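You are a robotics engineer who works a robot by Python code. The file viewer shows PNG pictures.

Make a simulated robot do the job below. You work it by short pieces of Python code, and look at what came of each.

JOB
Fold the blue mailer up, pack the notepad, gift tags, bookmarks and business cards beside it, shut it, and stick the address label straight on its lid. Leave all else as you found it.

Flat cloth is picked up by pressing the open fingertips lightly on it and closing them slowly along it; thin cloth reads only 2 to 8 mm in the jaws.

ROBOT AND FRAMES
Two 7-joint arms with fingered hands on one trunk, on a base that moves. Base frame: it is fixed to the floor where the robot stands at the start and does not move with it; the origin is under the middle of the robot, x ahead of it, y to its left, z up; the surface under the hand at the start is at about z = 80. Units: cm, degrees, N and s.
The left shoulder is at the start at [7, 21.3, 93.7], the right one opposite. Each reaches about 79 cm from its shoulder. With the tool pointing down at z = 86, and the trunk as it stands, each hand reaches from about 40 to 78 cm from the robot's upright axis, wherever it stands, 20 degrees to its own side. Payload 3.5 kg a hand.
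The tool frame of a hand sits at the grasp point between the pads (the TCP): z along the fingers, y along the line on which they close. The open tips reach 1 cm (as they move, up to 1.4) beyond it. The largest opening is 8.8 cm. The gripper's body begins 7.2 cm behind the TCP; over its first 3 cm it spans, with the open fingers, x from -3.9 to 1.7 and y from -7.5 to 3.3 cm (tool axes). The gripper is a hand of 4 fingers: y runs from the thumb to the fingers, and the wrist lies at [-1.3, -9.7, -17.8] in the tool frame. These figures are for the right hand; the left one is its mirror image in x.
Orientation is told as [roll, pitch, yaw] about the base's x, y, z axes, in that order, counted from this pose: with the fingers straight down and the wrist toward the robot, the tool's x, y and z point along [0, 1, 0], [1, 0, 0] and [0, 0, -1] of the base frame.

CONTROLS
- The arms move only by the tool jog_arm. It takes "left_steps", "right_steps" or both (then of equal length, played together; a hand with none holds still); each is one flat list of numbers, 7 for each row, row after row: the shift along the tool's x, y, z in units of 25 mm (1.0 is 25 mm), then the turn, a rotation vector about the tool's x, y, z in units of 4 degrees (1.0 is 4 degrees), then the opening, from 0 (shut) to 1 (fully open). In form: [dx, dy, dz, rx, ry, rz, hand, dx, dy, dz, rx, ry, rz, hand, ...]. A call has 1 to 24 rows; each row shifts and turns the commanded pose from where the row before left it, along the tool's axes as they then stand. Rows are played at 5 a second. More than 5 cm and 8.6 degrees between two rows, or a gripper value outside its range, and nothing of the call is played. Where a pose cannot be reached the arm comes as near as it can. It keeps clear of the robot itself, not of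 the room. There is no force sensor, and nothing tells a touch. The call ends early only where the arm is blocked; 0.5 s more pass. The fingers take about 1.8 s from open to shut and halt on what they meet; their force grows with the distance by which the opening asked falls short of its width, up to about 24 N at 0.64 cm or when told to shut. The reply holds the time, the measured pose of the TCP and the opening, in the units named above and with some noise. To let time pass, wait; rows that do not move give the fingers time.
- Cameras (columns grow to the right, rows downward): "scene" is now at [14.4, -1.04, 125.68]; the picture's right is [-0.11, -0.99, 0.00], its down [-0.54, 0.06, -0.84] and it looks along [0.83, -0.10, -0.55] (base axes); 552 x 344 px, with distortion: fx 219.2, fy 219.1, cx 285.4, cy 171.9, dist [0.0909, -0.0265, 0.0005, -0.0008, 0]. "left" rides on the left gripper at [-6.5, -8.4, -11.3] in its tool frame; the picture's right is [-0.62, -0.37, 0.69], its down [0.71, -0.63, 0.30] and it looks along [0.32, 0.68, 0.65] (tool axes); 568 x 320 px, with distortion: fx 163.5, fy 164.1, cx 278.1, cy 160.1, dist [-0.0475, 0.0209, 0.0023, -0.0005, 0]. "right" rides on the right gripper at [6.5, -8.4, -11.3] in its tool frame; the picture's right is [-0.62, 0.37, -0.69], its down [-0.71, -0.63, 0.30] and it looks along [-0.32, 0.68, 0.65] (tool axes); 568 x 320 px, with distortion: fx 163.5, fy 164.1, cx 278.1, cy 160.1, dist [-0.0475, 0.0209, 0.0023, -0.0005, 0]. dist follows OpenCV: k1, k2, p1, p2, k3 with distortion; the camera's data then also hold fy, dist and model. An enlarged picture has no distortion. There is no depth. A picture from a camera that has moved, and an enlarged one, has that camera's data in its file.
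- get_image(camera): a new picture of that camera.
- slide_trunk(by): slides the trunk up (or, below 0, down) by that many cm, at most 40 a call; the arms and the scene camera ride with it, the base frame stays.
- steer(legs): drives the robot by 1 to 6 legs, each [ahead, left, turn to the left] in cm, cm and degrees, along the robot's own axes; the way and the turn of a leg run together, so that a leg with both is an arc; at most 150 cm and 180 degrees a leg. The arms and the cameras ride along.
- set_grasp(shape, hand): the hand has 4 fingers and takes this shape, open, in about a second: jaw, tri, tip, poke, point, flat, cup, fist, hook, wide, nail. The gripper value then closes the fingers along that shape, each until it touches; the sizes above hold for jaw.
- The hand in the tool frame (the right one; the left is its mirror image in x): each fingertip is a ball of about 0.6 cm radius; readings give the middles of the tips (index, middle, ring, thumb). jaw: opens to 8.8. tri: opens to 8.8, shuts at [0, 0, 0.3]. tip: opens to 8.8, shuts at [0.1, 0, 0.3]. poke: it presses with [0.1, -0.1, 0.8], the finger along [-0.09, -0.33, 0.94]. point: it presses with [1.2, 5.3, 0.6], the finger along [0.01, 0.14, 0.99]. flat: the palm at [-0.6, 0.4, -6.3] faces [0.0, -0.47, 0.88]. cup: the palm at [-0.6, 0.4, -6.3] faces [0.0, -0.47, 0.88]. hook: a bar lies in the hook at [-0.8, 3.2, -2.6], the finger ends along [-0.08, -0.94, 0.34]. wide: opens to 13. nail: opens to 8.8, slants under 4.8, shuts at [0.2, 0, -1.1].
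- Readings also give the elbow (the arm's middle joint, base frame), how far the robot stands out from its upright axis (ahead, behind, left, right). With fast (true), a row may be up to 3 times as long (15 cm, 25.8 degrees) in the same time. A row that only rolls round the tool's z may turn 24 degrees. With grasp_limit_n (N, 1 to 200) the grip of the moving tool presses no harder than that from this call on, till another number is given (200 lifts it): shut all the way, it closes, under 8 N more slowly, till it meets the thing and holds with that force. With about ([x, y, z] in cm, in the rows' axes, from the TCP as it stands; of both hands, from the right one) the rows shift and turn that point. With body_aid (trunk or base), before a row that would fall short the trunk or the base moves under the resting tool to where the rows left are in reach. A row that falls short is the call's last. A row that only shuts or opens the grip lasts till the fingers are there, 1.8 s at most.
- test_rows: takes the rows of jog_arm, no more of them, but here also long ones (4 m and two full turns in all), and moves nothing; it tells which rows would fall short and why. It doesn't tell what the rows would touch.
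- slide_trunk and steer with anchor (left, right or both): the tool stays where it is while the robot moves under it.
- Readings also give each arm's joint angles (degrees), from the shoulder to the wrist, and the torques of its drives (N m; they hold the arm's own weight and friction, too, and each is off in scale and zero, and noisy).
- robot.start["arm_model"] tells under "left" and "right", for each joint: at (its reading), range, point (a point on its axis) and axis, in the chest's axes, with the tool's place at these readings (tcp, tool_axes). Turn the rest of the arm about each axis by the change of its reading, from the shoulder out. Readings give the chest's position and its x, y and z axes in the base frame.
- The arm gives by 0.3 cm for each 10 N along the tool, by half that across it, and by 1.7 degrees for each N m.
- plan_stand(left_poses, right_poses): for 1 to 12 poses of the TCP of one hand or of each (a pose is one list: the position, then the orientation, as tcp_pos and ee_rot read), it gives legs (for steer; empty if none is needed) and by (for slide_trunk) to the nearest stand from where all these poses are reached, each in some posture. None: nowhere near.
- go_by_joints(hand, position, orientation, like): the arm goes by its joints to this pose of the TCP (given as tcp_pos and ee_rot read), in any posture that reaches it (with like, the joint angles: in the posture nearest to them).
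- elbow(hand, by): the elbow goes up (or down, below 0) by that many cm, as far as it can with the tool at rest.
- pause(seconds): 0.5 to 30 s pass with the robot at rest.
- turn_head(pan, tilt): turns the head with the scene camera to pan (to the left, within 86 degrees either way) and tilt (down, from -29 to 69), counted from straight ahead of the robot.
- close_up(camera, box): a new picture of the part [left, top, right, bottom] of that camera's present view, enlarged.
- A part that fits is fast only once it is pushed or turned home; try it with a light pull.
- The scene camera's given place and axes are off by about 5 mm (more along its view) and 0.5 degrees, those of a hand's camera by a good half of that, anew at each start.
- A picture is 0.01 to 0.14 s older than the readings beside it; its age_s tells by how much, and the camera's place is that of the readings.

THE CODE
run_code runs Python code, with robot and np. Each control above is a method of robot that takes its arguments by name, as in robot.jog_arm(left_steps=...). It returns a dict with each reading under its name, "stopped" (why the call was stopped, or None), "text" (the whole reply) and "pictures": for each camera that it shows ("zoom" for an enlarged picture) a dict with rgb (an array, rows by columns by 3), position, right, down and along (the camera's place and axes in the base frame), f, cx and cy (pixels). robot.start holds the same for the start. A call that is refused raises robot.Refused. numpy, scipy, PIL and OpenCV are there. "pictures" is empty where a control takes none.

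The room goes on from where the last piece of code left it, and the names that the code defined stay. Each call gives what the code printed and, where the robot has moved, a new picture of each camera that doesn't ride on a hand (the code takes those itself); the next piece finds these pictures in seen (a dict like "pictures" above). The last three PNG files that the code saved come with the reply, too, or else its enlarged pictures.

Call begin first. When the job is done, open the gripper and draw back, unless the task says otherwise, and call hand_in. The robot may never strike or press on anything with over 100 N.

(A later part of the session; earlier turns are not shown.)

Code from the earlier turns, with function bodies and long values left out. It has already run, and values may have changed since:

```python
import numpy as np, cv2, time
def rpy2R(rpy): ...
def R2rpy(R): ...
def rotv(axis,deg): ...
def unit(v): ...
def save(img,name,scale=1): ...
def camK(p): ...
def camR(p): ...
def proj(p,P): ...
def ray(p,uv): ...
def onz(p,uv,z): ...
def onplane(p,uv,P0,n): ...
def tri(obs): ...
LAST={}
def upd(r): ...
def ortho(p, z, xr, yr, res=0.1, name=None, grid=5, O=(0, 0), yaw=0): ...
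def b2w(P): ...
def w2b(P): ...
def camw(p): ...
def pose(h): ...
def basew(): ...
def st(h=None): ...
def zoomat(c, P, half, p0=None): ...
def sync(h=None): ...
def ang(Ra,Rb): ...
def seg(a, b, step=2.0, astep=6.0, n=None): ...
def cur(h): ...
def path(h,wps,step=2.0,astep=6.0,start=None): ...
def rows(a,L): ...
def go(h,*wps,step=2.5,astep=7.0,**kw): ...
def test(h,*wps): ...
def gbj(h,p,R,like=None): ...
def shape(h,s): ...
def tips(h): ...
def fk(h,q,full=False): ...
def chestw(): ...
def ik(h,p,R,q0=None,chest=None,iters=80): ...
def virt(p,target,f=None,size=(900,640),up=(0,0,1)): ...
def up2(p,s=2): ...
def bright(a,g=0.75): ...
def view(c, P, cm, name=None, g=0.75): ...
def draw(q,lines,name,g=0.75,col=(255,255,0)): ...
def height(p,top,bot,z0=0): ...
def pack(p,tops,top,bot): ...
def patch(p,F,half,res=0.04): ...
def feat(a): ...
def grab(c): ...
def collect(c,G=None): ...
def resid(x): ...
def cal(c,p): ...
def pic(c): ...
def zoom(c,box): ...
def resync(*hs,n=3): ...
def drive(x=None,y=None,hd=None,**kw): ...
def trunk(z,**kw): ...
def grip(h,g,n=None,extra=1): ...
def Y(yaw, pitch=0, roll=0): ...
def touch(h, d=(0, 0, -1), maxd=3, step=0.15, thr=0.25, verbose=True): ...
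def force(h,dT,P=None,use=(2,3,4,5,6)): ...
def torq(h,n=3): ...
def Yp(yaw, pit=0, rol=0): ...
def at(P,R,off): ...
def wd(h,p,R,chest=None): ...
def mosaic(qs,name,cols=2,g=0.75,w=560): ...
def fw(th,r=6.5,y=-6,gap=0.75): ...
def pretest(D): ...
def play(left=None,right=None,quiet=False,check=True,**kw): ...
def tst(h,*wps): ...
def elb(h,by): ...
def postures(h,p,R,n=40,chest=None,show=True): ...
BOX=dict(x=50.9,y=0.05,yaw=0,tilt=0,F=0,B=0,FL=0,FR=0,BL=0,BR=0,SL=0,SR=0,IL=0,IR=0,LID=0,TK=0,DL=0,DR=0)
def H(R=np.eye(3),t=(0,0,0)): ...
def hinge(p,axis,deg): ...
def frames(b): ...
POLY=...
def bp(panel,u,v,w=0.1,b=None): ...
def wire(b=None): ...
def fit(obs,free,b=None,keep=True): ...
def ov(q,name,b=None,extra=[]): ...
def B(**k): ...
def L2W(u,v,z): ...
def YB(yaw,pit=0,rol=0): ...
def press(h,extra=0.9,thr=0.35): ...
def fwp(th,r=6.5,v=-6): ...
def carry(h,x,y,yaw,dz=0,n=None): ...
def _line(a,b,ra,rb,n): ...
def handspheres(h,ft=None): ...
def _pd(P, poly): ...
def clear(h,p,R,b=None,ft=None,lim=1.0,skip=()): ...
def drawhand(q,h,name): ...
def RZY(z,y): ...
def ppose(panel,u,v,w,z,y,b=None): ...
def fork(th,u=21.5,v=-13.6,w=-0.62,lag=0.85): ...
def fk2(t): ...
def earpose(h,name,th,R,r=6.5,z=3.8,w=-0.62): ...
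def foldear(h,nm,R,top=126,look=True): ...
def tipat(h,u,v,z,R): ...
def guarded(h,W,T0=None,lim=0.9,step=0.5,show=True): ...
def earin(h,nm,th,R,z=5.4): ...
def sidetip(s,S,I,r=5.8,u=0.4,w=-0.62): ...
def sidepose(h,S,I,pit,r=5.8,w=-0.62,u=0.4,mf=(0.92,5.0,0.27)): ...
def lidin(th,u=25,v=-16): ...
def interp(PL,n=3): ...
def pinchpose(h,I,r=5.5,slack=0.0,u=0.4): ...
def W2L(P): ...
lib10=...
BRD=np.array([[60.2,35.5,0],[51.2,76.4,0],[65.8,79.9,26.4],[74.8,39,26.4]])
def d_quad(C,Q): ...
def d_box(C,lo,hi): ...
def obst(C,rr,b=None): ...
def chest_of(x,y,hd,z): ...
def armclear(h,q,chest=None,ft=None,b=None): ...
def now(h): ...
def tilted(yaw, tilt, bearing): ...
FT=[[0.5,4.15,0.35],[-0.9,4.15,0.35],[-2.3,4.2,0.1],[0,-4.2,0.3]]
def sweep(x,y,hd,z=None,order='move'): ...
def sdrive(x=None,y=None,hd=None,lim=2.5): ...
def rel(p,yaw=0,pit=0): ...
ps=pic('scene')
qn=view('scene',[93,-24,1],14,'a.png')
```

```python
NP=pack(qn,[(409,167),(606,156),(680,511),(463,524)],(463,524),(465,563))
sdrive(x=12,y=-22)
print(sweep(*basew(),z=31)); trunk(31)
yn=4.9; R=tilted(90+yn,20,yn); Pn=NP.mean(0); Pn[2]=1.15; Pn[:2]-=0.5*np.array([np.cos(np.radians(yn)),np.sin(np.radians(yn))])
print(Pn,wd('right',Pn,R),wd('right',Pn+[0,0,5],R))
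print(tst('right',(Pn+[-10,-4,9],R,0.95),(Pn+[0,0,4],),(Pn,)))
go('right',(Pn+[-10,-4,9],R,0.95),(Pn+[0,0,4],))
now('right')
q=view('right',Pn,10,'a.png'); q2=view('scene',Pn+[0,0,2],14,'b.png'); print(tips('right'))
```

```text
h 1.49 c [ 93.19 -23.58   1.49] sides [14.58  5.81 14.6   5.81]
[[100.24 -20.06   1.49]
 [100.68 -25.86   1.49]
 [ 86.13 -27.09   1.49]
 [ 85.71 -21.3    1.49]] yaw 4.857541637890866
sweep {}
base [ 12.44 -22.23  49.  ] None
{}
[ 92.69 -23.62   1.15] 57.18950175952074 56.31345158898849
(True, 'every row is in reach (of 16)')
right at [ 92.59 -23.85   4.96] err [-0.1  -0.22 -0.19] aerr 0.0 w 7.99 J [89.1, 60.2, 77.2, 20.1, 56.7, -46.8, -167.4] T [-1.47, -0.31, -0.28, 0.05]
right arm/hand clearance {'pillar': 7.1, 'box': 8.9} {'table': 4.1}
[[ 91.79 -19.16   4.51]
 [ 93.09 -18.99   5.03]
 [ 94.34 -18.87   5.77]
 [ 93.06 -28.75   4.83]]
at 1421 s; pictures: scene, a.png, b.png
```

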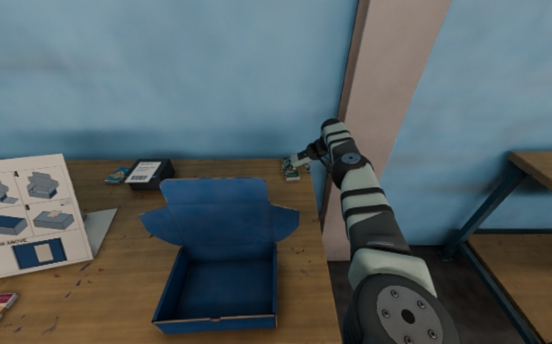

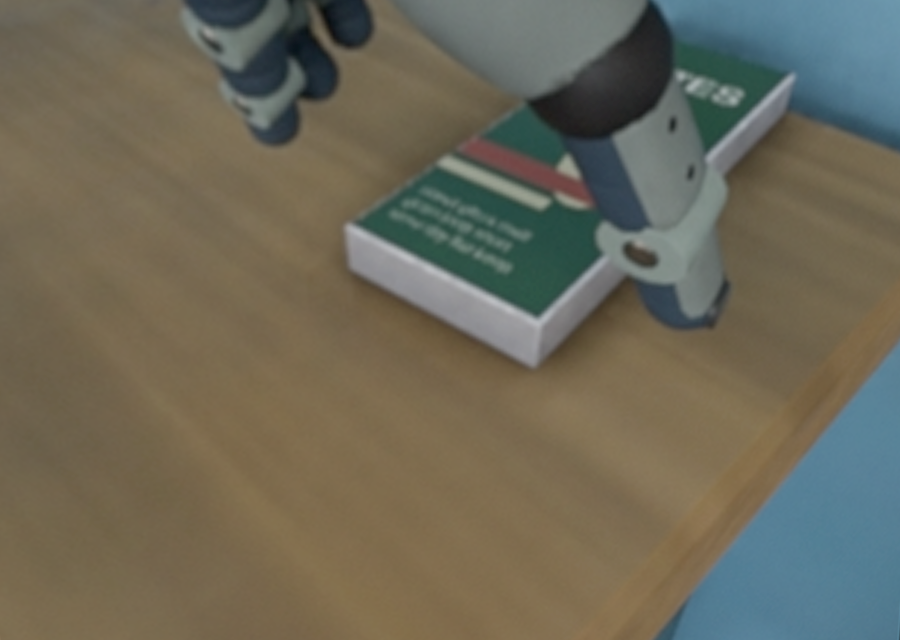

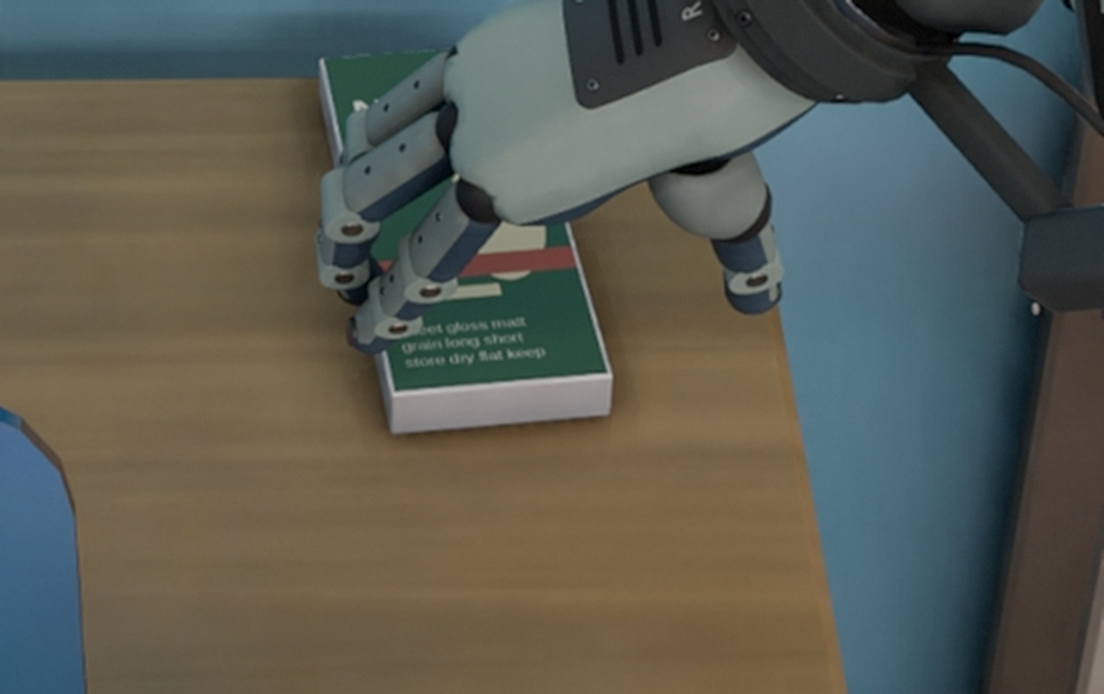

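```python
go('right',(Pn+[0,0.2,0.15],),step=0.8); print(tips('right')[:,2])
grip('right',0,n=12,extra=2); print(tips('right'))
go('right',(Pn+[-1,0.2,3.2],),step=0.6)
q=view('right',pose('right')[0],10,'a.png'); now('right'); print(LAST['right_grip_width'])
```

```text
right at [ 92.47 -23.5    1.19] err [-0.23 -0.08 -0.11] aerr 0.0 w 7.99 J [81.9, 62.3, 79.0, 26.0, 46.1, -46.0, -159.9] T [-2.29, -0.47, -0.32, 0.09]
[0.74 1.26 2.   1.06]
right w 1.28
[[ 91.8  -19.45   0.83]
 [ 93.44 -23.21   1.21]
 [ 94.51 -22.     2.03]
 [ 92.45 -23.66   1.  ]]
right at [ 91.54 -23.66   4.28] err [-0.15 -0.24 -0.07] aerr 0.2 w 0.0 J [93.2, 70.9, 71.4, 43.3, 44.9, -39.6, -153.3] T [-2.08, -0.46, -0.28, 0.02]
right arm/hand clearance {'pillar': 8.2} {'table': 3.2}
0.0
at 1431 s; pictures: scene, a.png
```

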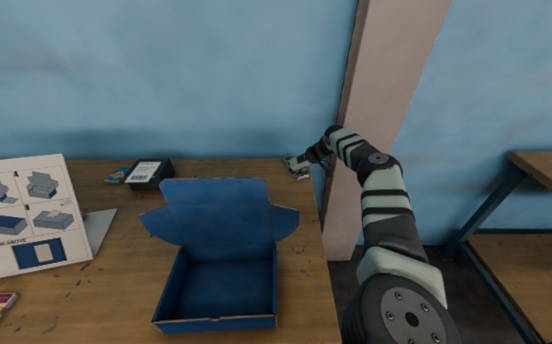

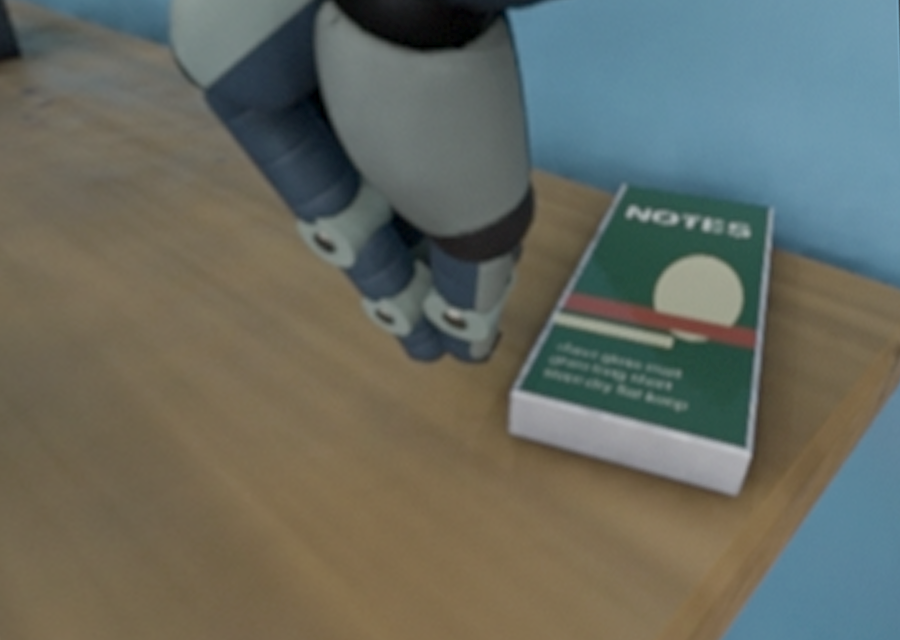

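```python
go('right',(Pn+[-6,2,9],None,0.95),step=1.5)
qn=view('scene',[95,-26,1],14,'a.png'); q=view('right',[95,-26,1],12,'b.png')
```

```text
right at [ 86.43 -21.82  10.06] err [-0.26 -0.2  -0.09] aerr 0.2 w 3.2 J [106.1, 82.5, 76.5, 69.1, 56.9, -23.2, -148.4] T [-0.18, -0.58, -0.17, 0.14]
at 1436 s; pictures: scene, a.png, b.png
```

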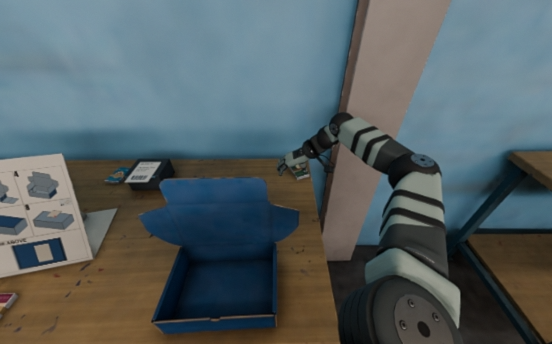

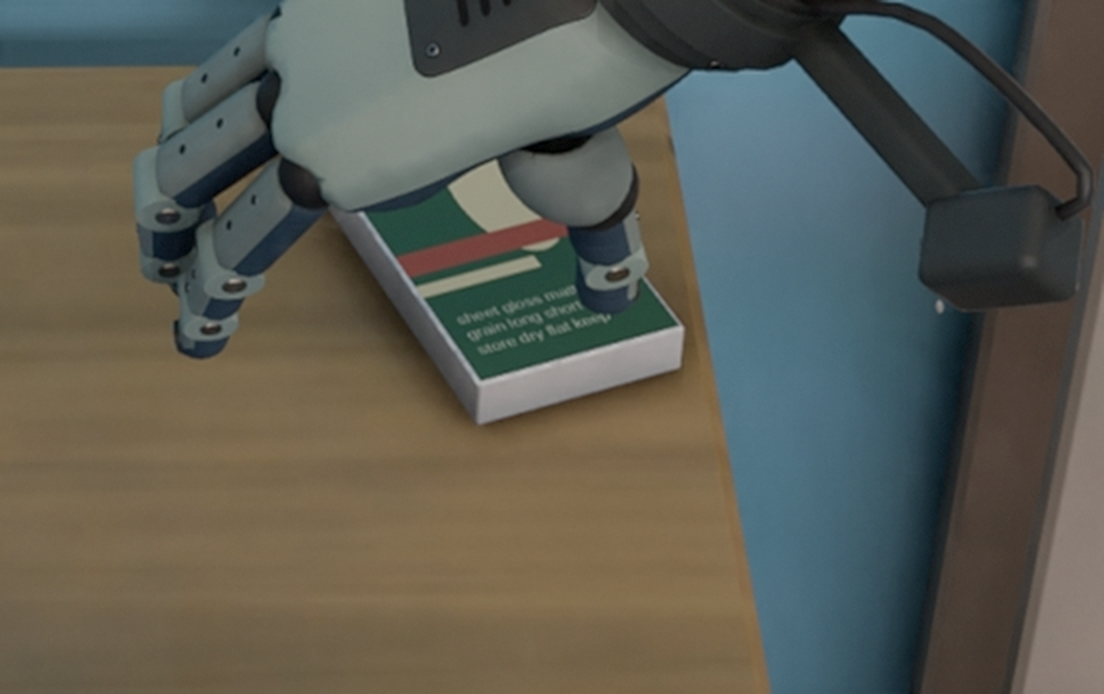

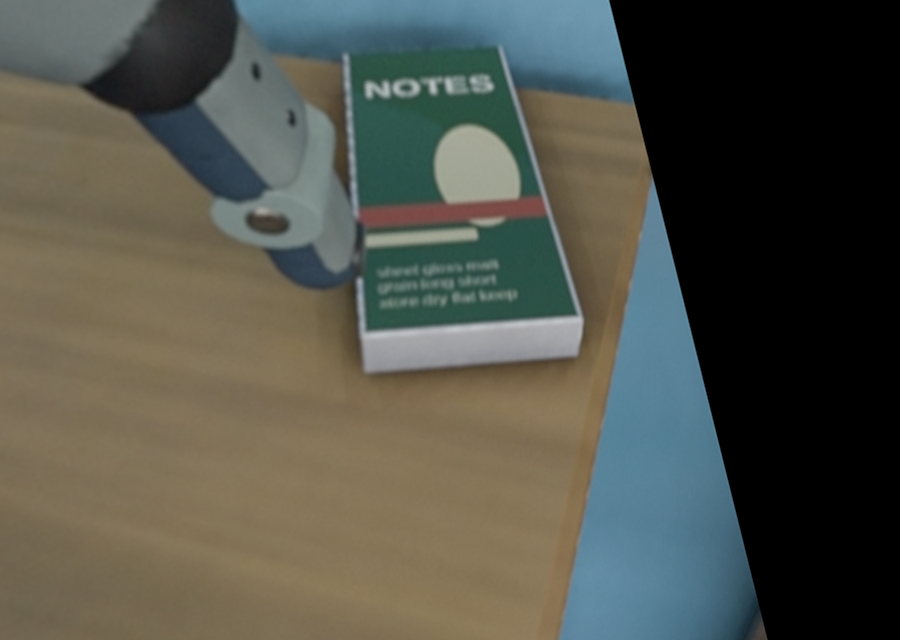

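```python
go('right',([66,-42,20],Y(80)),step=2.5)
qn=view('scene',[96,-25,1],14,'a.png')
ps=pic('scene'); print('pillar',onz(ps,[(351,256),(323,259)],-80))
upd(robot.turn_head(pan=-80,tilt=35)); ps2=pic('scene'); save(bright(ps2['rgb']),'b.png',2)
```

```text
right at [ 65.96 -42.18  20.05] err [-0.04 -0.18  0.05] aerr 0.2 w 8.33 J [72.6, 128.2, 123.0, 99.9, 81.3, -43.3, -135.3] T [-2.03, -0.29, -0.21, 0.03]
pillar [[104.15 -64.55 -80.  ]
 [101.94 -45.15 -80.  ]]
at 1441 s; pictures: scene, a.png, b.png
```

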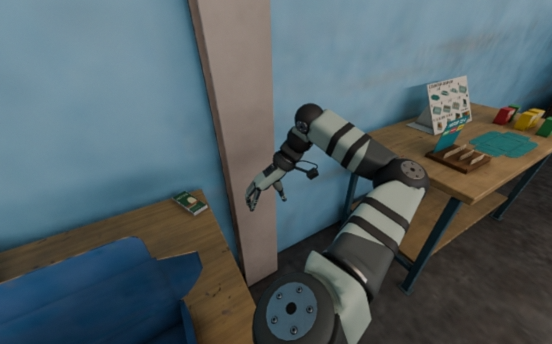

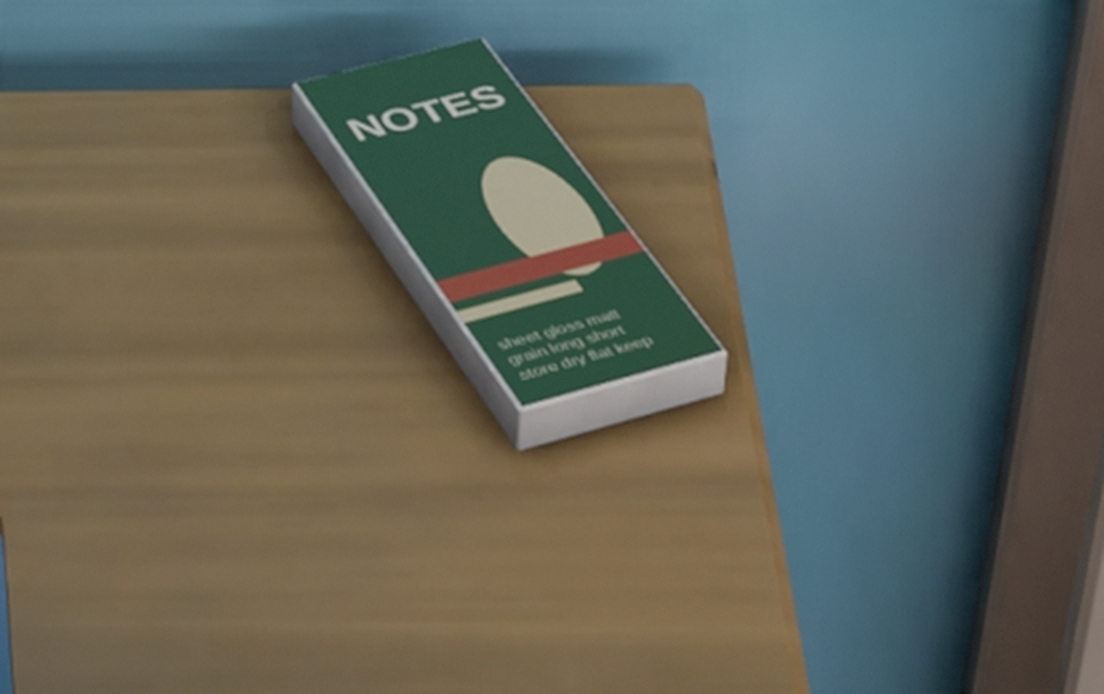

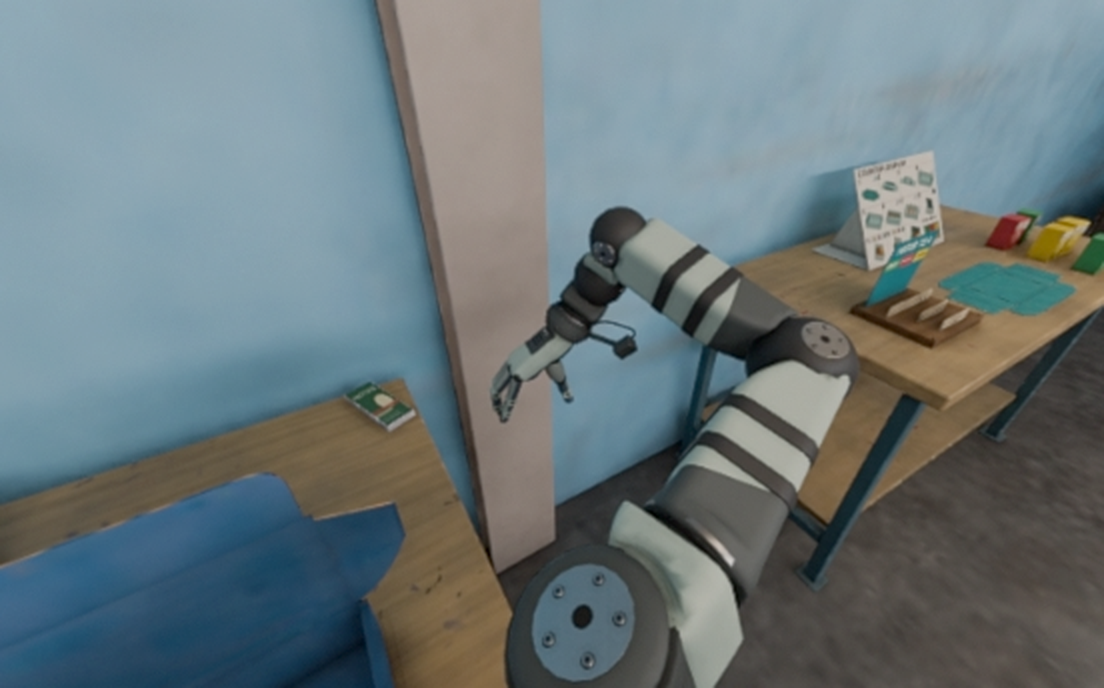

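```python
pack(qn,[(294,84),(484,38),(728,351),(522,406)],(522,406),(519,450))
st()
q=view('right',(99,-23.5,1),16,'a.png')
q2=pic('scene'); save(bright(up2(q2)['rgb']),'b.png')
print(BOX)
```

```text
h 1.47 c [101.   -23.91   1.47] sides [14.55  5.74 14.61  5.69]
[[106.67 -18.47   1.47]
 [108.8  -23.81   1.47]
 [ 95.28 -29.34   1.47]
 [ 93.23 -24.03   1.47]] yaw 22.359600247158607
left [11.48 26.23 15.31] [-0.1  0.2 38.9] jaw w 4.39 J [139.0, 94.2, 70.5, 142.9, 82.0, 2.1, -49.7] elb [-21.  18.  30.]
right [ 65.95 -42.18  20.04] [ 0.   0.1 79.9] jaw w 8.33 J [72.6, 128.1, 123.0, 99.9, 81.4, -43.3, -135.3] elb [ 41. -58.  37.]
t 1440.8 base [ 12.44 -22.23  49.  ] chest [ 12.3 -21.9  30.7] stopped None
{'x': 50.15, 'y': -3.65, 'yaw': 0.97, 'tilt': 0, 'F': 90, 'B': 90, 'FL': 90, 'FR': 90, 'BL': 90, 'BR': 90, 'SL': 90, 'SR': 90, 'IL': 180, 'IR': 180, 'LID': -3.02, 'TK': 0, 'DL': 0, 'DR': 0}
at 1441 s; pictures: a.png, b.png
```

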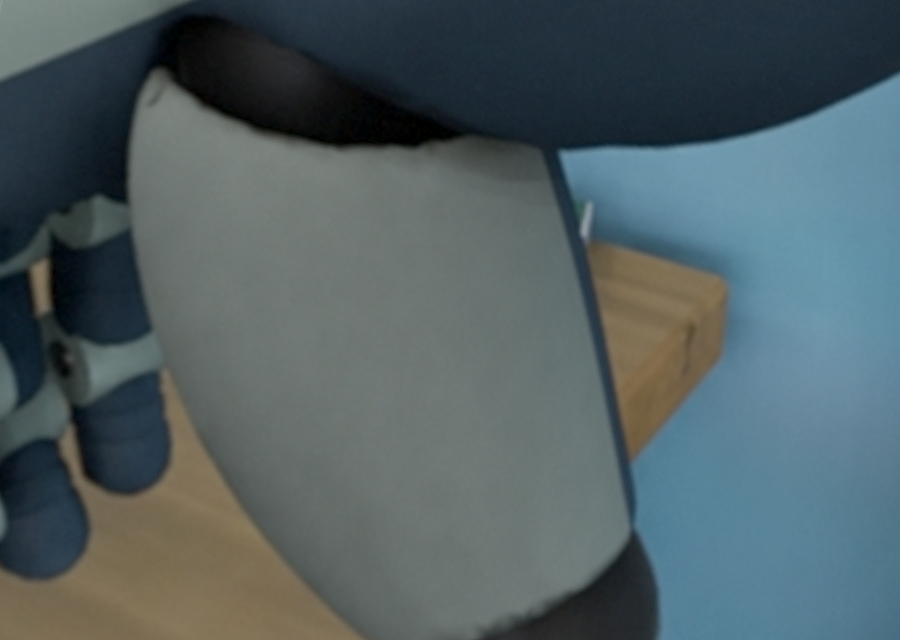

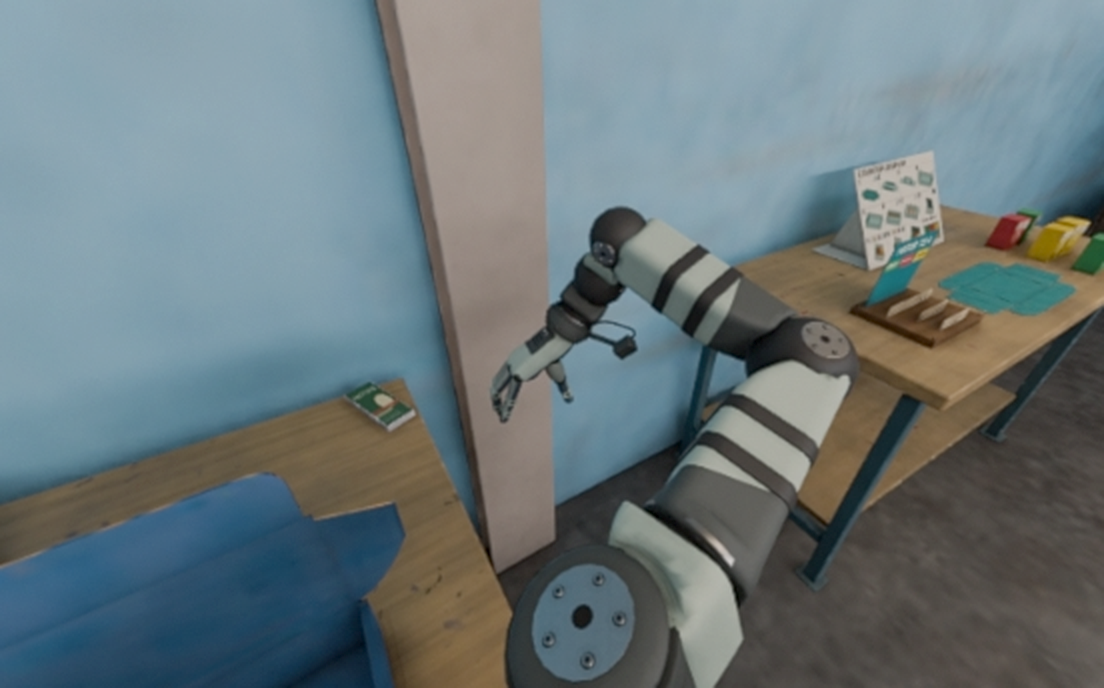

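```python
NP=np.array([101.0,-23.91,1.45]); NY=22.4
upd(robot.turn_head(pan=-85,tilt=66)); q=pic('scene')
I=ortho(q,-80,(-20,120),(-130,0),0.2,None,10); 
mosaic([q],'a.png',cols=1,w=1000); I.save('b.png')
R=Yp(NY-90)
for (x,y,hd,z) in [(54,-60,10,36),(56,-60,20,38),(56,-61,30,38),(52,-60,0,38)]:
    ch=chest_of(x,y,hd,z); print((x,y,hd,z))
    for qq,m,e in postures('left',NP,R,chest=ch,show=False):
        print('  ',qq.round(0),'m %.0f'%m,e.round(0),armclear('left',qq,ch))
```

```text
(54, -60, 10, 36)
   [  64.   43.  121.   55.   78.  -13. -162.] m 6 [ 75. -16.  27.] ({'wall': 7.0, 'box': 7.1}, {'table': 0.4, 'pillar': 4.7, 'wall': 4.6})
   [  73.   47.   98.   62.   64.  -26. -152.] m 20 [ 74. -15.  30.] ({'wall': 7.0, 'box': 6.5}, {'table': 0.4, 'pillar': 4.7, 'wall': 4.6})
   [  83.   49.   77.   67.   49.  -33. -141.] m 31 [ 74. -14.  33.] ({'wall': 7.0, 'box': 6.7}, {'table': 0.4, 'pillar': 4.7, 'wall': 4.6})
   [  91.   48.   60.   71.   35.  -38. -131.] m 41 [ 75. -14.  35.] ({'wall': 7.0, 'box': 7.5}, {'table': 0.4, 'pillar': 4.7, 'wall': 4.6})
   [ 92.  10. -44.  51. -83.  -6. -48.] m 1 [ 84. -26.  35.] ({'pillar': 10.3, 'wall': 7.0}, {'table': 0.4, 'pillar': 4.7, 'wall': 4.6})
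   [  99.   45.   41.   73.   17.  -41. -119.] m 53 [ 76. -15.  38.] ({'wall': 7.0, 'box': 9.0}, {'table': 0.4, 'pillar': 4.7, 'wall': 4.6})
   [ 98.  15. -27.  59. -70. -21. -58.] m 14 [ 83. -24.  38.] ({'pillar': 11.5, 'wall': 7.0}, {'table': 0.4, 'pillar': 4.7, 'wall': 4.6})
   [ 104.   41.   27.   74.    0.  -41. -108.] m 64 [ 77. -16.  39.] ({'wall': 7.0, 'box': 10.3}, {'table': 0.4, 'pillar': 4.7, 'wall': 4.6})
   [105.  27.  -1.  70. -38. -37. -81.] m 46 [ 80. -20.  40.] ({'wall': 7.0}, {'table': 0.4, 'pillar': 4.7, 'wall': 4.6})
(56, -60, 20, 38)
   [  44.  -14. -139.   66.    4.  110.   75.] m 5 [ 77. -35.  19.] ({'pillar': 9.3, 'wall': 7.0}, {'table': 0.4, 'pillar': 4.7, 'wall': 4.6})
   [  52.  -10. -116.   49.   65.  112.  123.] m 3 [ 79. -32.  21.] ({'pillar': 10.1, 'wall': 7.0, 'box': 11.4}, {'table': 0.4, 'pillar': 4.7, 'wall': 4.6})
   [  55.   -2. -118.   34.   81.  107.  141.] m 3 [ 78. -28.  22.] ({'pillar': 11.5, 'wall': 7.0, 'box': 9.9}, {'table': 0.4, 'pillar': 4.7, 'wall': 4.6})
   [  75.   31.   93.   50.   64.  -28. -157.] m 15 [ 75. -17.  31.] ({'wall': 7.0, 'box': 7.7}, {'table': 0.4, 'pillar': 4.7, 'wall': 4.6})
   [ 84.   3. -46.  32. -83.  -4. -37.] m 1 [ 81. -24.  33.] ({'wall': 7.0}, {'table': 0.4, 'pillar': 4.7, 'wall': 4.6})
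   [  82.   33.   74.   57.   48.  -37. -143.] m 29 [ 75. -16.  34.] ({'wall': 7.0, 'box': 7.6}, {'table': 0.4, 'pillar': 4.7, 'wall': 4.6})
   [ 91.   7. -22.  46. -69. -24. -52.] m 15 [ 81. -23.  36.] ({'wall': 7.0}, {'table': 0.4, 'pillar': 4.7, 'wall': 4.6})
   [  92.   31.   47.   64.   19.  -43. -121.] m 51 [ 75. -16.  37.] ({'wall': 7.0, 'box': 9.0}, {'table': 0.4, 'pillar': 4.7, 'wall': 4.6})
   [  96.   27.   32.   66.   -1.  -44. -107.] m 50 [ 76. -17.  39.] ({'wall': 7.0, 'box': 10.4}, {'table': 0.4, 'pillar': 4.7, 'wall': 4.6})
   [ 97.  16.   2.  59. -43. -38. -75.] m 39 [ 79. -20.  39.] ({'wall': 7.0}, {'table': 0.4, 'pillar': 4.7, 'wall': 4.6})
(56, -61, 30, 38)
   [  52.  -15. -142.   45.   15.  100.   86.] m 5 [ 75. -32.  22.] ({'pillar': 11.0, 'wall': 7.0, 'box': 10.5}, {'table': 0.4, 'pillar': 4.7, 'wall': 4.6})
   [  58.   -5. -141.   25.   50.   91.  118.] m 6 [ 74. -27.  24.] ({'wall': 7.0, 'box': 8.3}, {'table': 0.4, 'pillar': 4.7, 'wall': 4.6})
   [ 70.   4.  22.   3. -52. -70. -58.] m 1 [ 74. -25.  25.] ({'wall': 7.0, 'box': 7.9}, {'table': 0.4, 'pillar': 4.7, 'wall': 4.6})
   [ 78.   5.  11.  19. -53. -57. -58.] m 17 [ 75. -23.  29.] ({'wall': 7.1, 'box': 9.4}, {'table': 0.4, 'pillar': 4.7, 'wall': 4.6})
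   [  80.    3.   62.   19.   53.  -58. -154.] m 17 [ 77. -26.  31.] ({'wall': 7.0, 'box': 12.0}, {'table': 0.4, 'pillar': 4.7, 'wall': 4.6})
   [  85.   11.   55.   39.   33.  -54. -133.] m 34 [ 75. -22.  34.] ({'wall': 7.0, 'box': 10.0}, {'table': 0.4, 'pillar': 4.7, 'wall': 4.6})
   [ 87.   7.  17.  39. -33. -54. -78.] m 30 [ 75. -22.  34.] ({'wall': 7.0, 'box': 10.4}, {'table': 0.4, 'pillar': 4.7, 'wall': 4.6})
   [  88.   12.   40.   46.    8.  -55. -112.] m 35 [ 74. -21.  35.] ({'wall': 7.0, 'box': 9.8}, {'table': 0.4, 'pillar': 4.7, 'wall': 4.6})
(52, -60, 0, 38)
   [  54.   55.  129.   59.   75.  -15. -162.] m 9 [ 75. -16.  28.] ({'wall': 7.0, 'box': 7.7}, {'table': 0.4, 'pillar': 4.7, 'wall': 4.6})
   [  65.   60.  103.   65.   60.  -26. -152.] m 20 [ 75. -15.  31.] ({'wall': 7.0, 'box': 7.5}, {'table': 0.4, 'pillar': 4.7, 'wall': 4.6})
   [  75.   61.   84.   69.   49.  -31. -144.] m 28 [ 75. -14.  34.] ({'wall': 7.0, 'box': 7.9}, {'table': 0.4, 'pillar': 4.7, 'wall': 4.6})
   [ 90.  20. -45.  53. -83.  -4. -52.] m 1 [ 86. -26.  36.] ({'pillar': 9.3, 'wall': 7.0}, {'table': 0.4, 'pillar': 4.7, 'wall': 4.6})
   [  99.   57.   39.   75.   16.  -39. -121.] m 51 [ 76. -15.  39.] ({'wall': 7.0, 'box': 10.5}, {'table': 0.4, 'pillar': 4.7, 'wall': 4.6})
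   [ 97.  27. -28.  62. -68. -20. -63.] m 16 [ 85. -24.  39.] ({'pillar': 11.0, 'wall': 7.0}, {'table': 0.4, 'pillar': 4.7, 'wall': 4.6})
   [ 105.   52.   22.   75.   -1.  -40. -110.] m 62 [ 78. -16.  40.] ({'wall': 7.0}, {'table': 0.4, 'pillar': 4.7, 'wall': 4.6})
   [104.  36. -11.  69. -47. -32. -79.] m 37 [ 82. -21.  41.] ({'wall': 7.0}, {'table': 0.4, 'pillar': 4.7, 'wall': 4.6})
at 1442 s; pictures: scene, a.png, b.png
```

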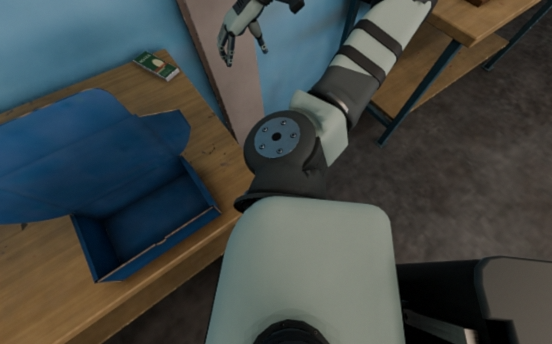

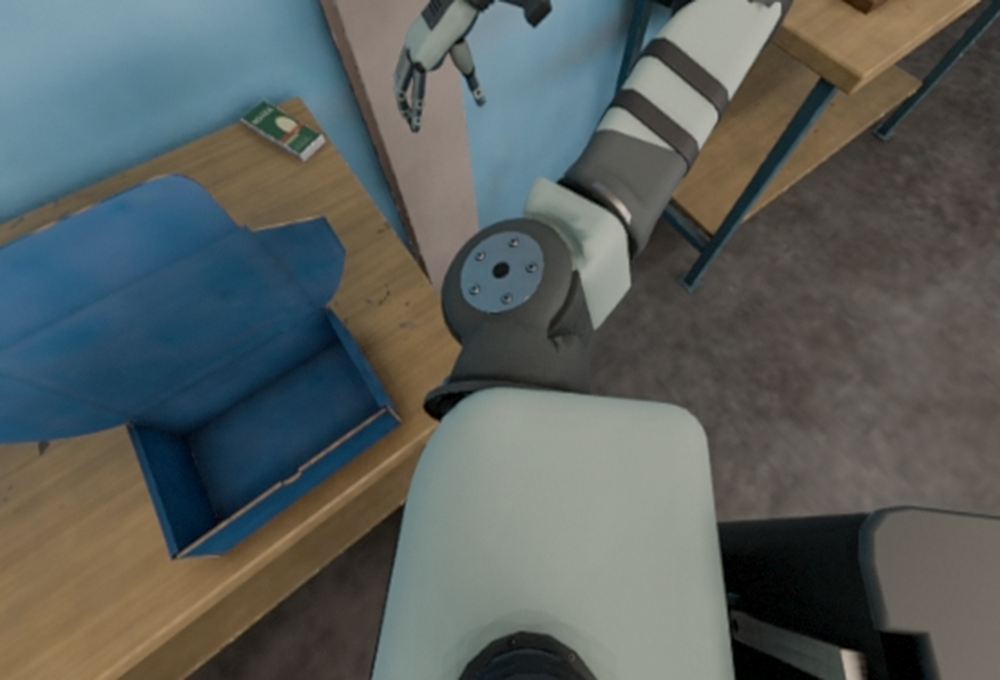

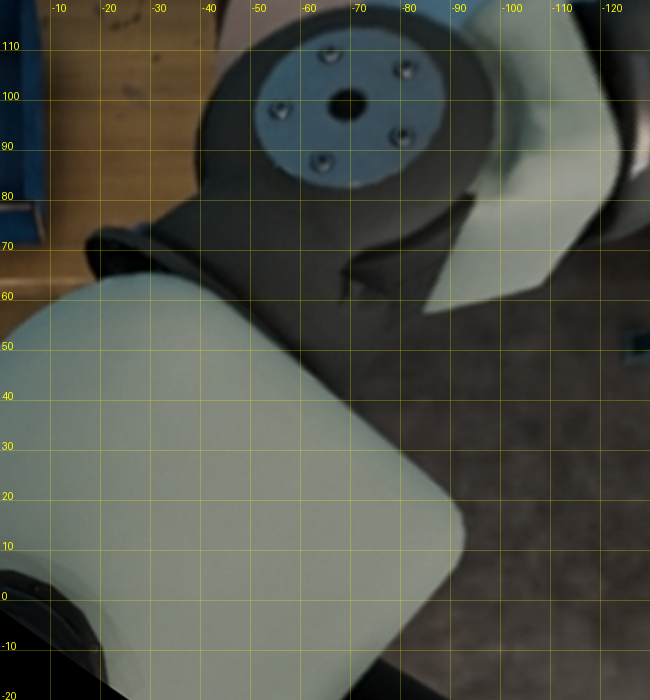

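```python
print({k:v for k,v in LAST.items() if 'stand' in k or 'out' in k})
sdrive(x=6,y=-62)
p,R=rel((33,-27,16),yaw=10)
print(tst('right',(p,R)))
go('right',(p,R,0.5))
st()
print({k:v for k,v in LAST.items() if 'stand' in k or 'out' in k})
```

```text
{'stands out': [41.7, 26.5, 57.5, 65.1], "right joints allow a turn about the tool's z of": [120.0, -20.0], 'right hand out of reach, approached as far as the arm can': 'row 1', "left joints allow a turn about the tool's z of": [190.0, -150.0], 'left hand out of reach, approached as far as the arm can': "row 9 (row 9: the arm would meet the robot's body; short by 1.2 cm and 3.0 degrees)"}
sweep {}
base [  5.47 -61.99  48.  ] None
(False, 'right hand would fall short: row 8, 9, 10, 11, 12 (row 8: joint 4 at its end (1 is at the shoulder); short by 0.8 cm and 1.0 degrees; the last pose is in reach with the trunk moved by -15.0 cm; with body_aid the robot looks for a place from which the rows are in reach) (of 12)')
Traceback (most recent call last):
  File "code118", line 5, in <module>
    go('right',(p,R,0.5))
    ~~^^^^^^^^^^^^^^^^^^^
RuntimeError: NOT MOVED: right hand would fall short: row 8, 9, 10, 11, 12 (row 8: joint 4 at its end (1 is at the shoulder); short by 0.8 cm and 1.0 degrees; the last pose is in reach with the trunk moved by -15.0 cm; with body_aid the robot looks for a place from which the rows are in reach) (of 12)
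at 1446 s; pictures: scene
```

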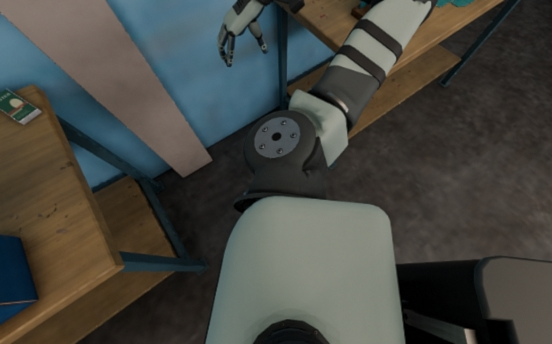

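```python
for pp,yw in [((36,-30,8),10),((38,-30,12),10),((36,-32,15),10)]:
    p,R=rel(pp,yaw=yw); ok,t=tst('right',(p,R)); print(pp,ok,round(wd('right',p,R),1))
p,R=rel((36,-30,8),yaw=10)
go('right',(p,R,0.5))
trunk(42)
sdrive(hd=8)
upd(robot.turn_head(pan=15,tilt=45))
st(); print(LAST['stands out'])
q=pic('scene'); mosaic([q],'a.png',cols=1,w=1000)
```

```text
(36, -30, 8) False 23.4
(38, -30, 12) True 24.7
(36, -32, 15) True 24.1
NOTE ['right hand out of reach, approached as far as the arm can: row 12 (row 12: joint 4 at its end (1 is at the shoulder); short by 1.2 cm and 1.0 degrees)']
right cmd [ 51.85 -55.33   8.  ] meas [ 52.93 -58.28   9.28]
Traceback (most recent call last):
  File "code119", line 4, in <module>
    go('right',(p,R,0.5))
    ~~^^^^^^^^^^^^^^^^^^^
RuntimeError: STOP chunk 0: None ['right hand out of reach, approached as far as the arm can: row 12 (row 12: joint 4 at its end (1 is at the shoulder); short by 1.2 cm and 1.0 degrees)']
at 1450 s; pictures: scene
```

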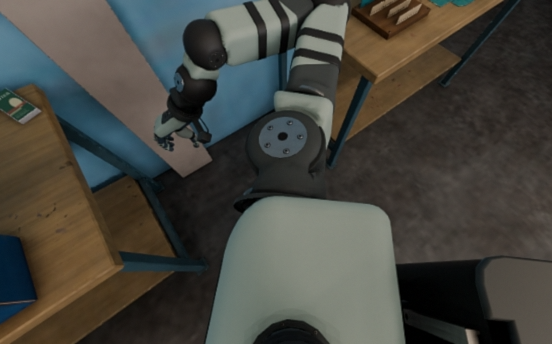

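```python
resync('right')
p,R=rel((39,-32,12),yaw=10)
go('right',(p,R,0.5))
trunk(42)
sdrive(hd=8)
upd(robot.turn_head(pan=15,tilt=45))
st(); print(LAST['stands out'])
q=pic('scene'); mosaic([q],'a.png',cols=1,w=1000)
```

```text
right at [ 55.4  -54.46  12.  ] err [ 0.05 -0.03  0.  ] aerr 0.3 w 4.32 J [85.1, 91.1, 111.0, 137.4, 71.3, 10.6, -54.3] T [-1.28, -0.56, 0.21, 0.01]
sweep {}
base [  5.62 -62.29   8.7 ] None
left [ 36.   -24.81  26.9 ] [-0.   0.2 -1.7] jaw w 4.39 J [136.7, 94.1, 72.9, 143.0, 81.9, 1.9, -49.6] elb [  6. -11.  42.]
right [ 48.57 -88.3   23.64] [-0.2  0.  18.2] jaw w 4.32 J [82.8, 91.3, 112.6, 137.4, 70.6, 10.9, -54.6] elb [  22. -111.   43.]
t 1462.2 base [  5.62 -62.29   8.8 ] chest [  5.5 -62.   42.2] stopped None
[44.7, 26.5, 57.5, 57.4]
at 1462 s; pictures: scene, a.png
```

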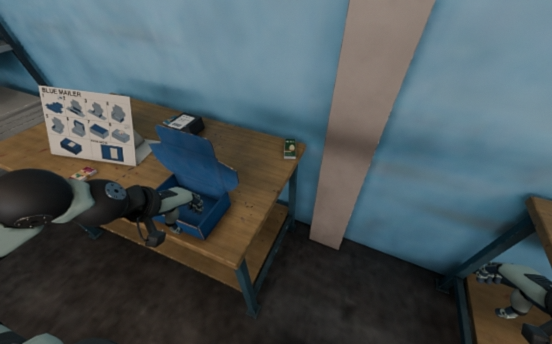

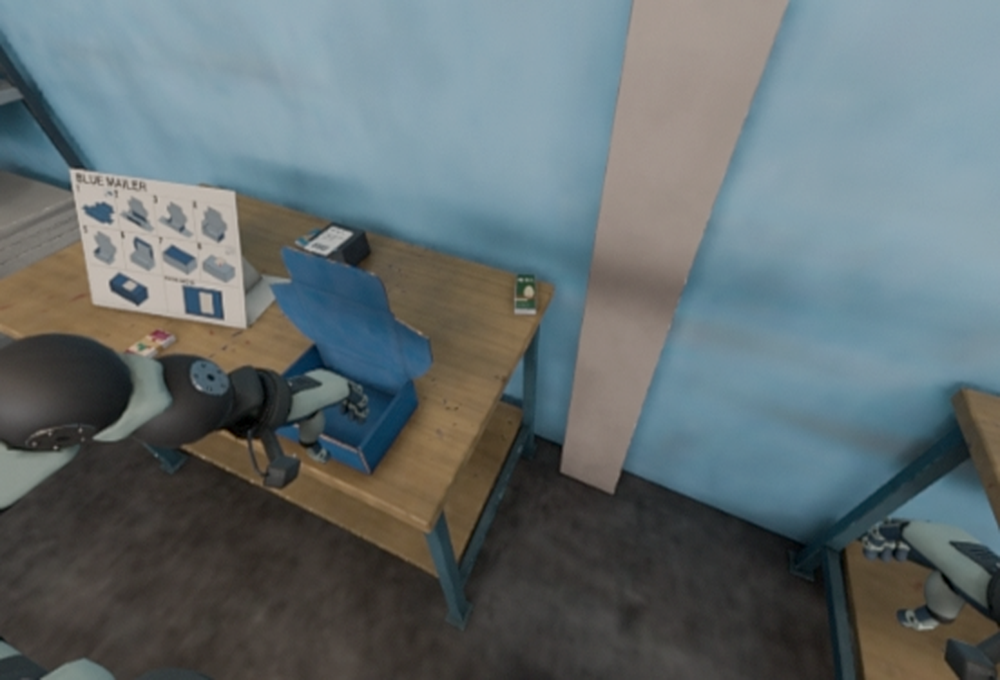

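```python
print(onz(q,np.array([[455,625],[560,472],[615,492],[430,530],[553,288]])*552/1000,-80)[:3].round(1), onz(q,np.array([[430,530],[553,288]])*552/1000,0).round(1))
trunk(46)
sdrive(x=30,y=-62)
q=pic('scene'); print(onz(q,[[276,172]],0))
sdrive(x=53,y=-61.5)
upd(robot.turn_head(pan=35,tilt=48))
q=view('scene',NP,22,'a.png')
st(); now('left'); now('right')
```

```text
[[ 30.6 -32.6 -80. ]
 [ 85.2 -46.6 -80. ]
 [ 86.7 -67.4 -80. ]] [[ 32.7 -35.8   0. ]
 [ 97.1 -33.8   0. ]]
sweep {}
base [ 29.47 -61.78   8.4 ] None
[[110.58 -22.61   0.  ]]
sweep {'left:box': 10.1}
base [ 53.12 -61.88   8.6 ] None
left [ 83.7  -24.48  30.69] [-0.   0.2 -1.7] jaw w 4.39 J [137.5, 94.1, 72.5, 142.9, 82.2, 1.7, -49.5] elb [ 53. -10.  46.]
right [ 96.25 -88.04  27.45] [-0.2  0.  18.2] jaw w 4.32 J [82.1, 91.2, 113.6, 137.4, 70.8, 10.7, -54.4] elb [  69. -110.   47.]
t 1474.3 base [ 53.11 -61.88   8.6 ] chest [ 53.  -61.6  45.8] stopped None
left arm/hand clearance {'box': 10.0} {}
right arm/hand clearance {} {}
at 1474 s; pictures: scene, a.png
```

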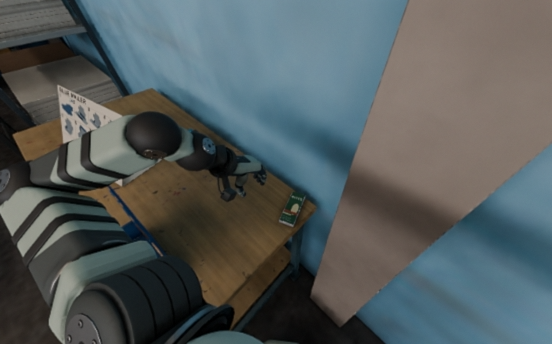

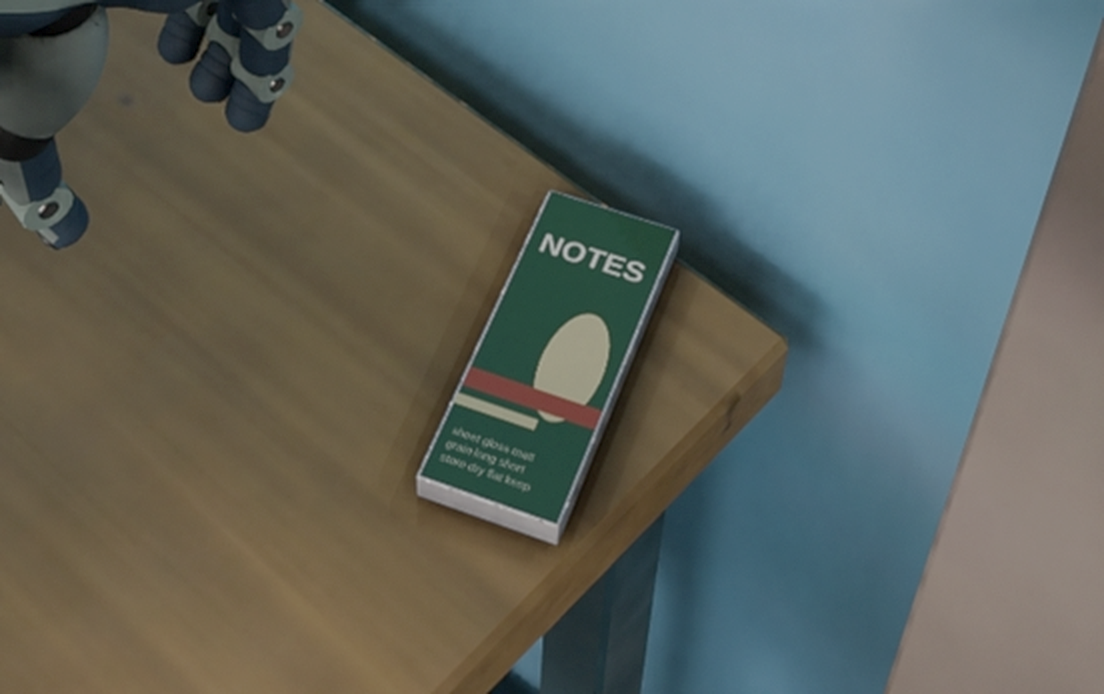

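```python
C=pack(q,[(550,190),(680,231),(558,522),(417,476)],(558,522),(557,546))
C=onz(q,[(550,190),(680,231),(558,522),(417,476)],1.47); print(C.mean(0),C)
print(onz(q,[(788,345),(430,693),(322,0)],0))
R=Yp(NY-90)
print(tst('left',((92,-24,28),Yp(-35),0.85),((100,-24,22),R,0.85)))
go('left',((92,-24,28),Yp(-35),0.85),((100,-24,22),R,0.85))
now('left'); st('left')
```

```text
h 1.85 c [100.92 -24.03   1.85] sides [14.6   5.76 14.45  5.66]
[[106.57 -18.65   1.85]
 [108.74 -23.99   1.85]
 [ 95.31 -29.33   1.85]
 [ 93.04 -24.15   1.85]] yaw 21.911669658749197
[101.11 -23.87   1.47] [[106.79 -18.46   1.47]
 [108.97 -23.83   1.47]
 [ 95.48 -29.2    1.47]
 [ 93.19 -23.99   1.47]]
[[108.53 -30.1    0.  ]
 [ 87.8  -29.95   0.  ]
 [108.45  -2.61   0.  ]]
(True, 'every row is in reach (of 10)')
left at [ 99.86 -24.    22.08] err [-0.14  0.    0.08] aerr 0.4 w 7.38 J [112.1, 54.5, 51.8, 79.2, 42.6, -43.1, -127.7] T [-2.18, -0.55, -0.38, 0.01]
left arm/hand clearance {'wall': 8.6} {'pillar': 4.2}
left [ 99.86 -24.    22.08] [  0.2  -0.4 -67.6] jaw w 7.38 J [112.1, 54.5, 51.8, 79.2, 42.6, -43.1, -127.7] elb [ 71. -14.  52.]
t 1477.0 base [ 53.11 -61.88   8.6 ] chest [ 53.  -61.6  45.8] stopped None
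at 1477 s; pictures: scene
```

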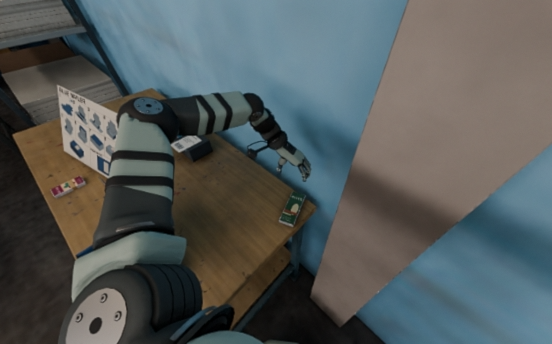

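```python
trunk(39)
for g in (0.65,0.75,0.9):
    grip('left',g,extra=3); print(g,LAST['left_fingertips'])
NP=np.array([101.05,-23.9,1.5]); NY=22.1; R=Yp(NY-90)
go('left',((NP[0],NP[1],7),R,0.9))
now('left'); now('right')
q=view('left',NP,13,None)
T=tips('left'); 
draw(q,[np.r_[C,C[:1]]]+[[t] for t in T]+[[np.r_[t[:2],0]] for t in T],'a.png')
```

```text
left w 5.63
0.65 [[-0.52, 3.4, 0.31], [0.84, 3.58, 0.21], [2.37, 3.53, 0.04], [0.06, -3.51, 0.25]]
left w 6.52
0.75 [[-0.51, 3.9, 0.23], [0.9, 3.92, 0.26], [2.33, 3.94, 0.05], [-0.01, -3.84, 0.19]]
left w 7.91
0.9 [[-0.45, 4.62, 0.33], [0.87, 4.52, 0.22], [2.3, 4.51, 0.01], [-0.04, -4.56, 0.17]]
left at [101.07 -23.66   7.11] err [0.02 0.24 0.11] aerr 0.5 w 7.91 J [98.6, 49.7, 52.1, 70.5, 33.0, -42.4, -128.7] T [-2.31, -0.5, -0.37, 0.0]
left arm/hand clearance {'wall': 7.2, 'box': 10.5} {'pillar': 4.2, 'wall': 4.7}
right arm/hand clearance {} {}
at 1485 s; pictures: scene, a.png
```

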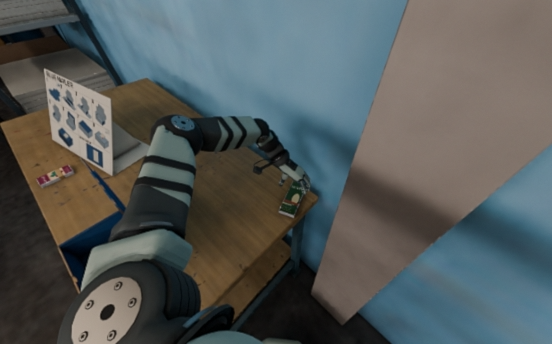

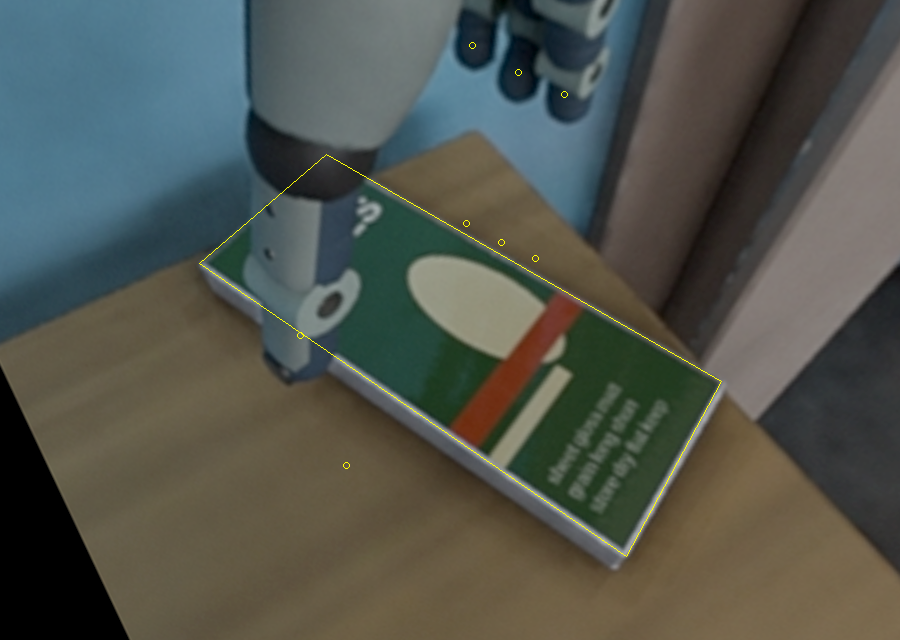

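```python
go('left',((NP[0],NP[1],3),R,0.9),((NP[0],NP[1],1.3),R,0.9),step=1.0)
print(tips('left').round(2))
p=cur('left')[0]
play(left=[(p,R,g) for g in (0.85,0.8,0.76,0.72,0.68,0.64,0.6,0.55,0.5)],grasp_limit_n=10)
grip('left',0.3,extra=2); print(LAST['left_fingertips'])
go('left',((NP[0],NP[1],2.6),None,None),step=0.6)
q=view('left',NP+[0,0,1],13,'a.png')
q2=view('scene',NP,16,'b.png')
```

```text
left at [101.04 -23.79   1.24] err [-0.01  0.11 -0.06] aerr 0.6 w 7.91 J [89.3, 46.3, 52.1, 64.0, 25.4, -42.5, -128.6] T [-2.0, -0.62, -0.24, 0.01]
[[102.38 -28.23   0.89]
 [103.56 -27.64   0.99]
 [104.88 -27.08   1.19]
 [ 99.26 -19.59   1.09]]
left at [101.02 -23.77   1.27] err [-0.03  0.13 -0.03] aerr 0.5 w 5.44 J [89.4, 46.3, 52.0, 64.0, 25.5, -42.5, -128.6] T [-2.23, -0.66, -0.41, 0.03]
left w 5.44
[[-0.49, 3.21, 0.45], [0.93, 3.21, 0.36], [2.33, 3.3, 0.04], [-0.12, -3.41, 0.26]]
left at [101.02 -23.7    2.54] err [-0.03  0.2  -0.06] aerr 0.5 w 5.44 J [91.8, 47.2, 51.5, 66.0, 26.6, -42.3, -128.3] T [-2.52, -0.65, -0.43, 0.04]
at 1492 s; pictures: scene, a.png, b.png
```

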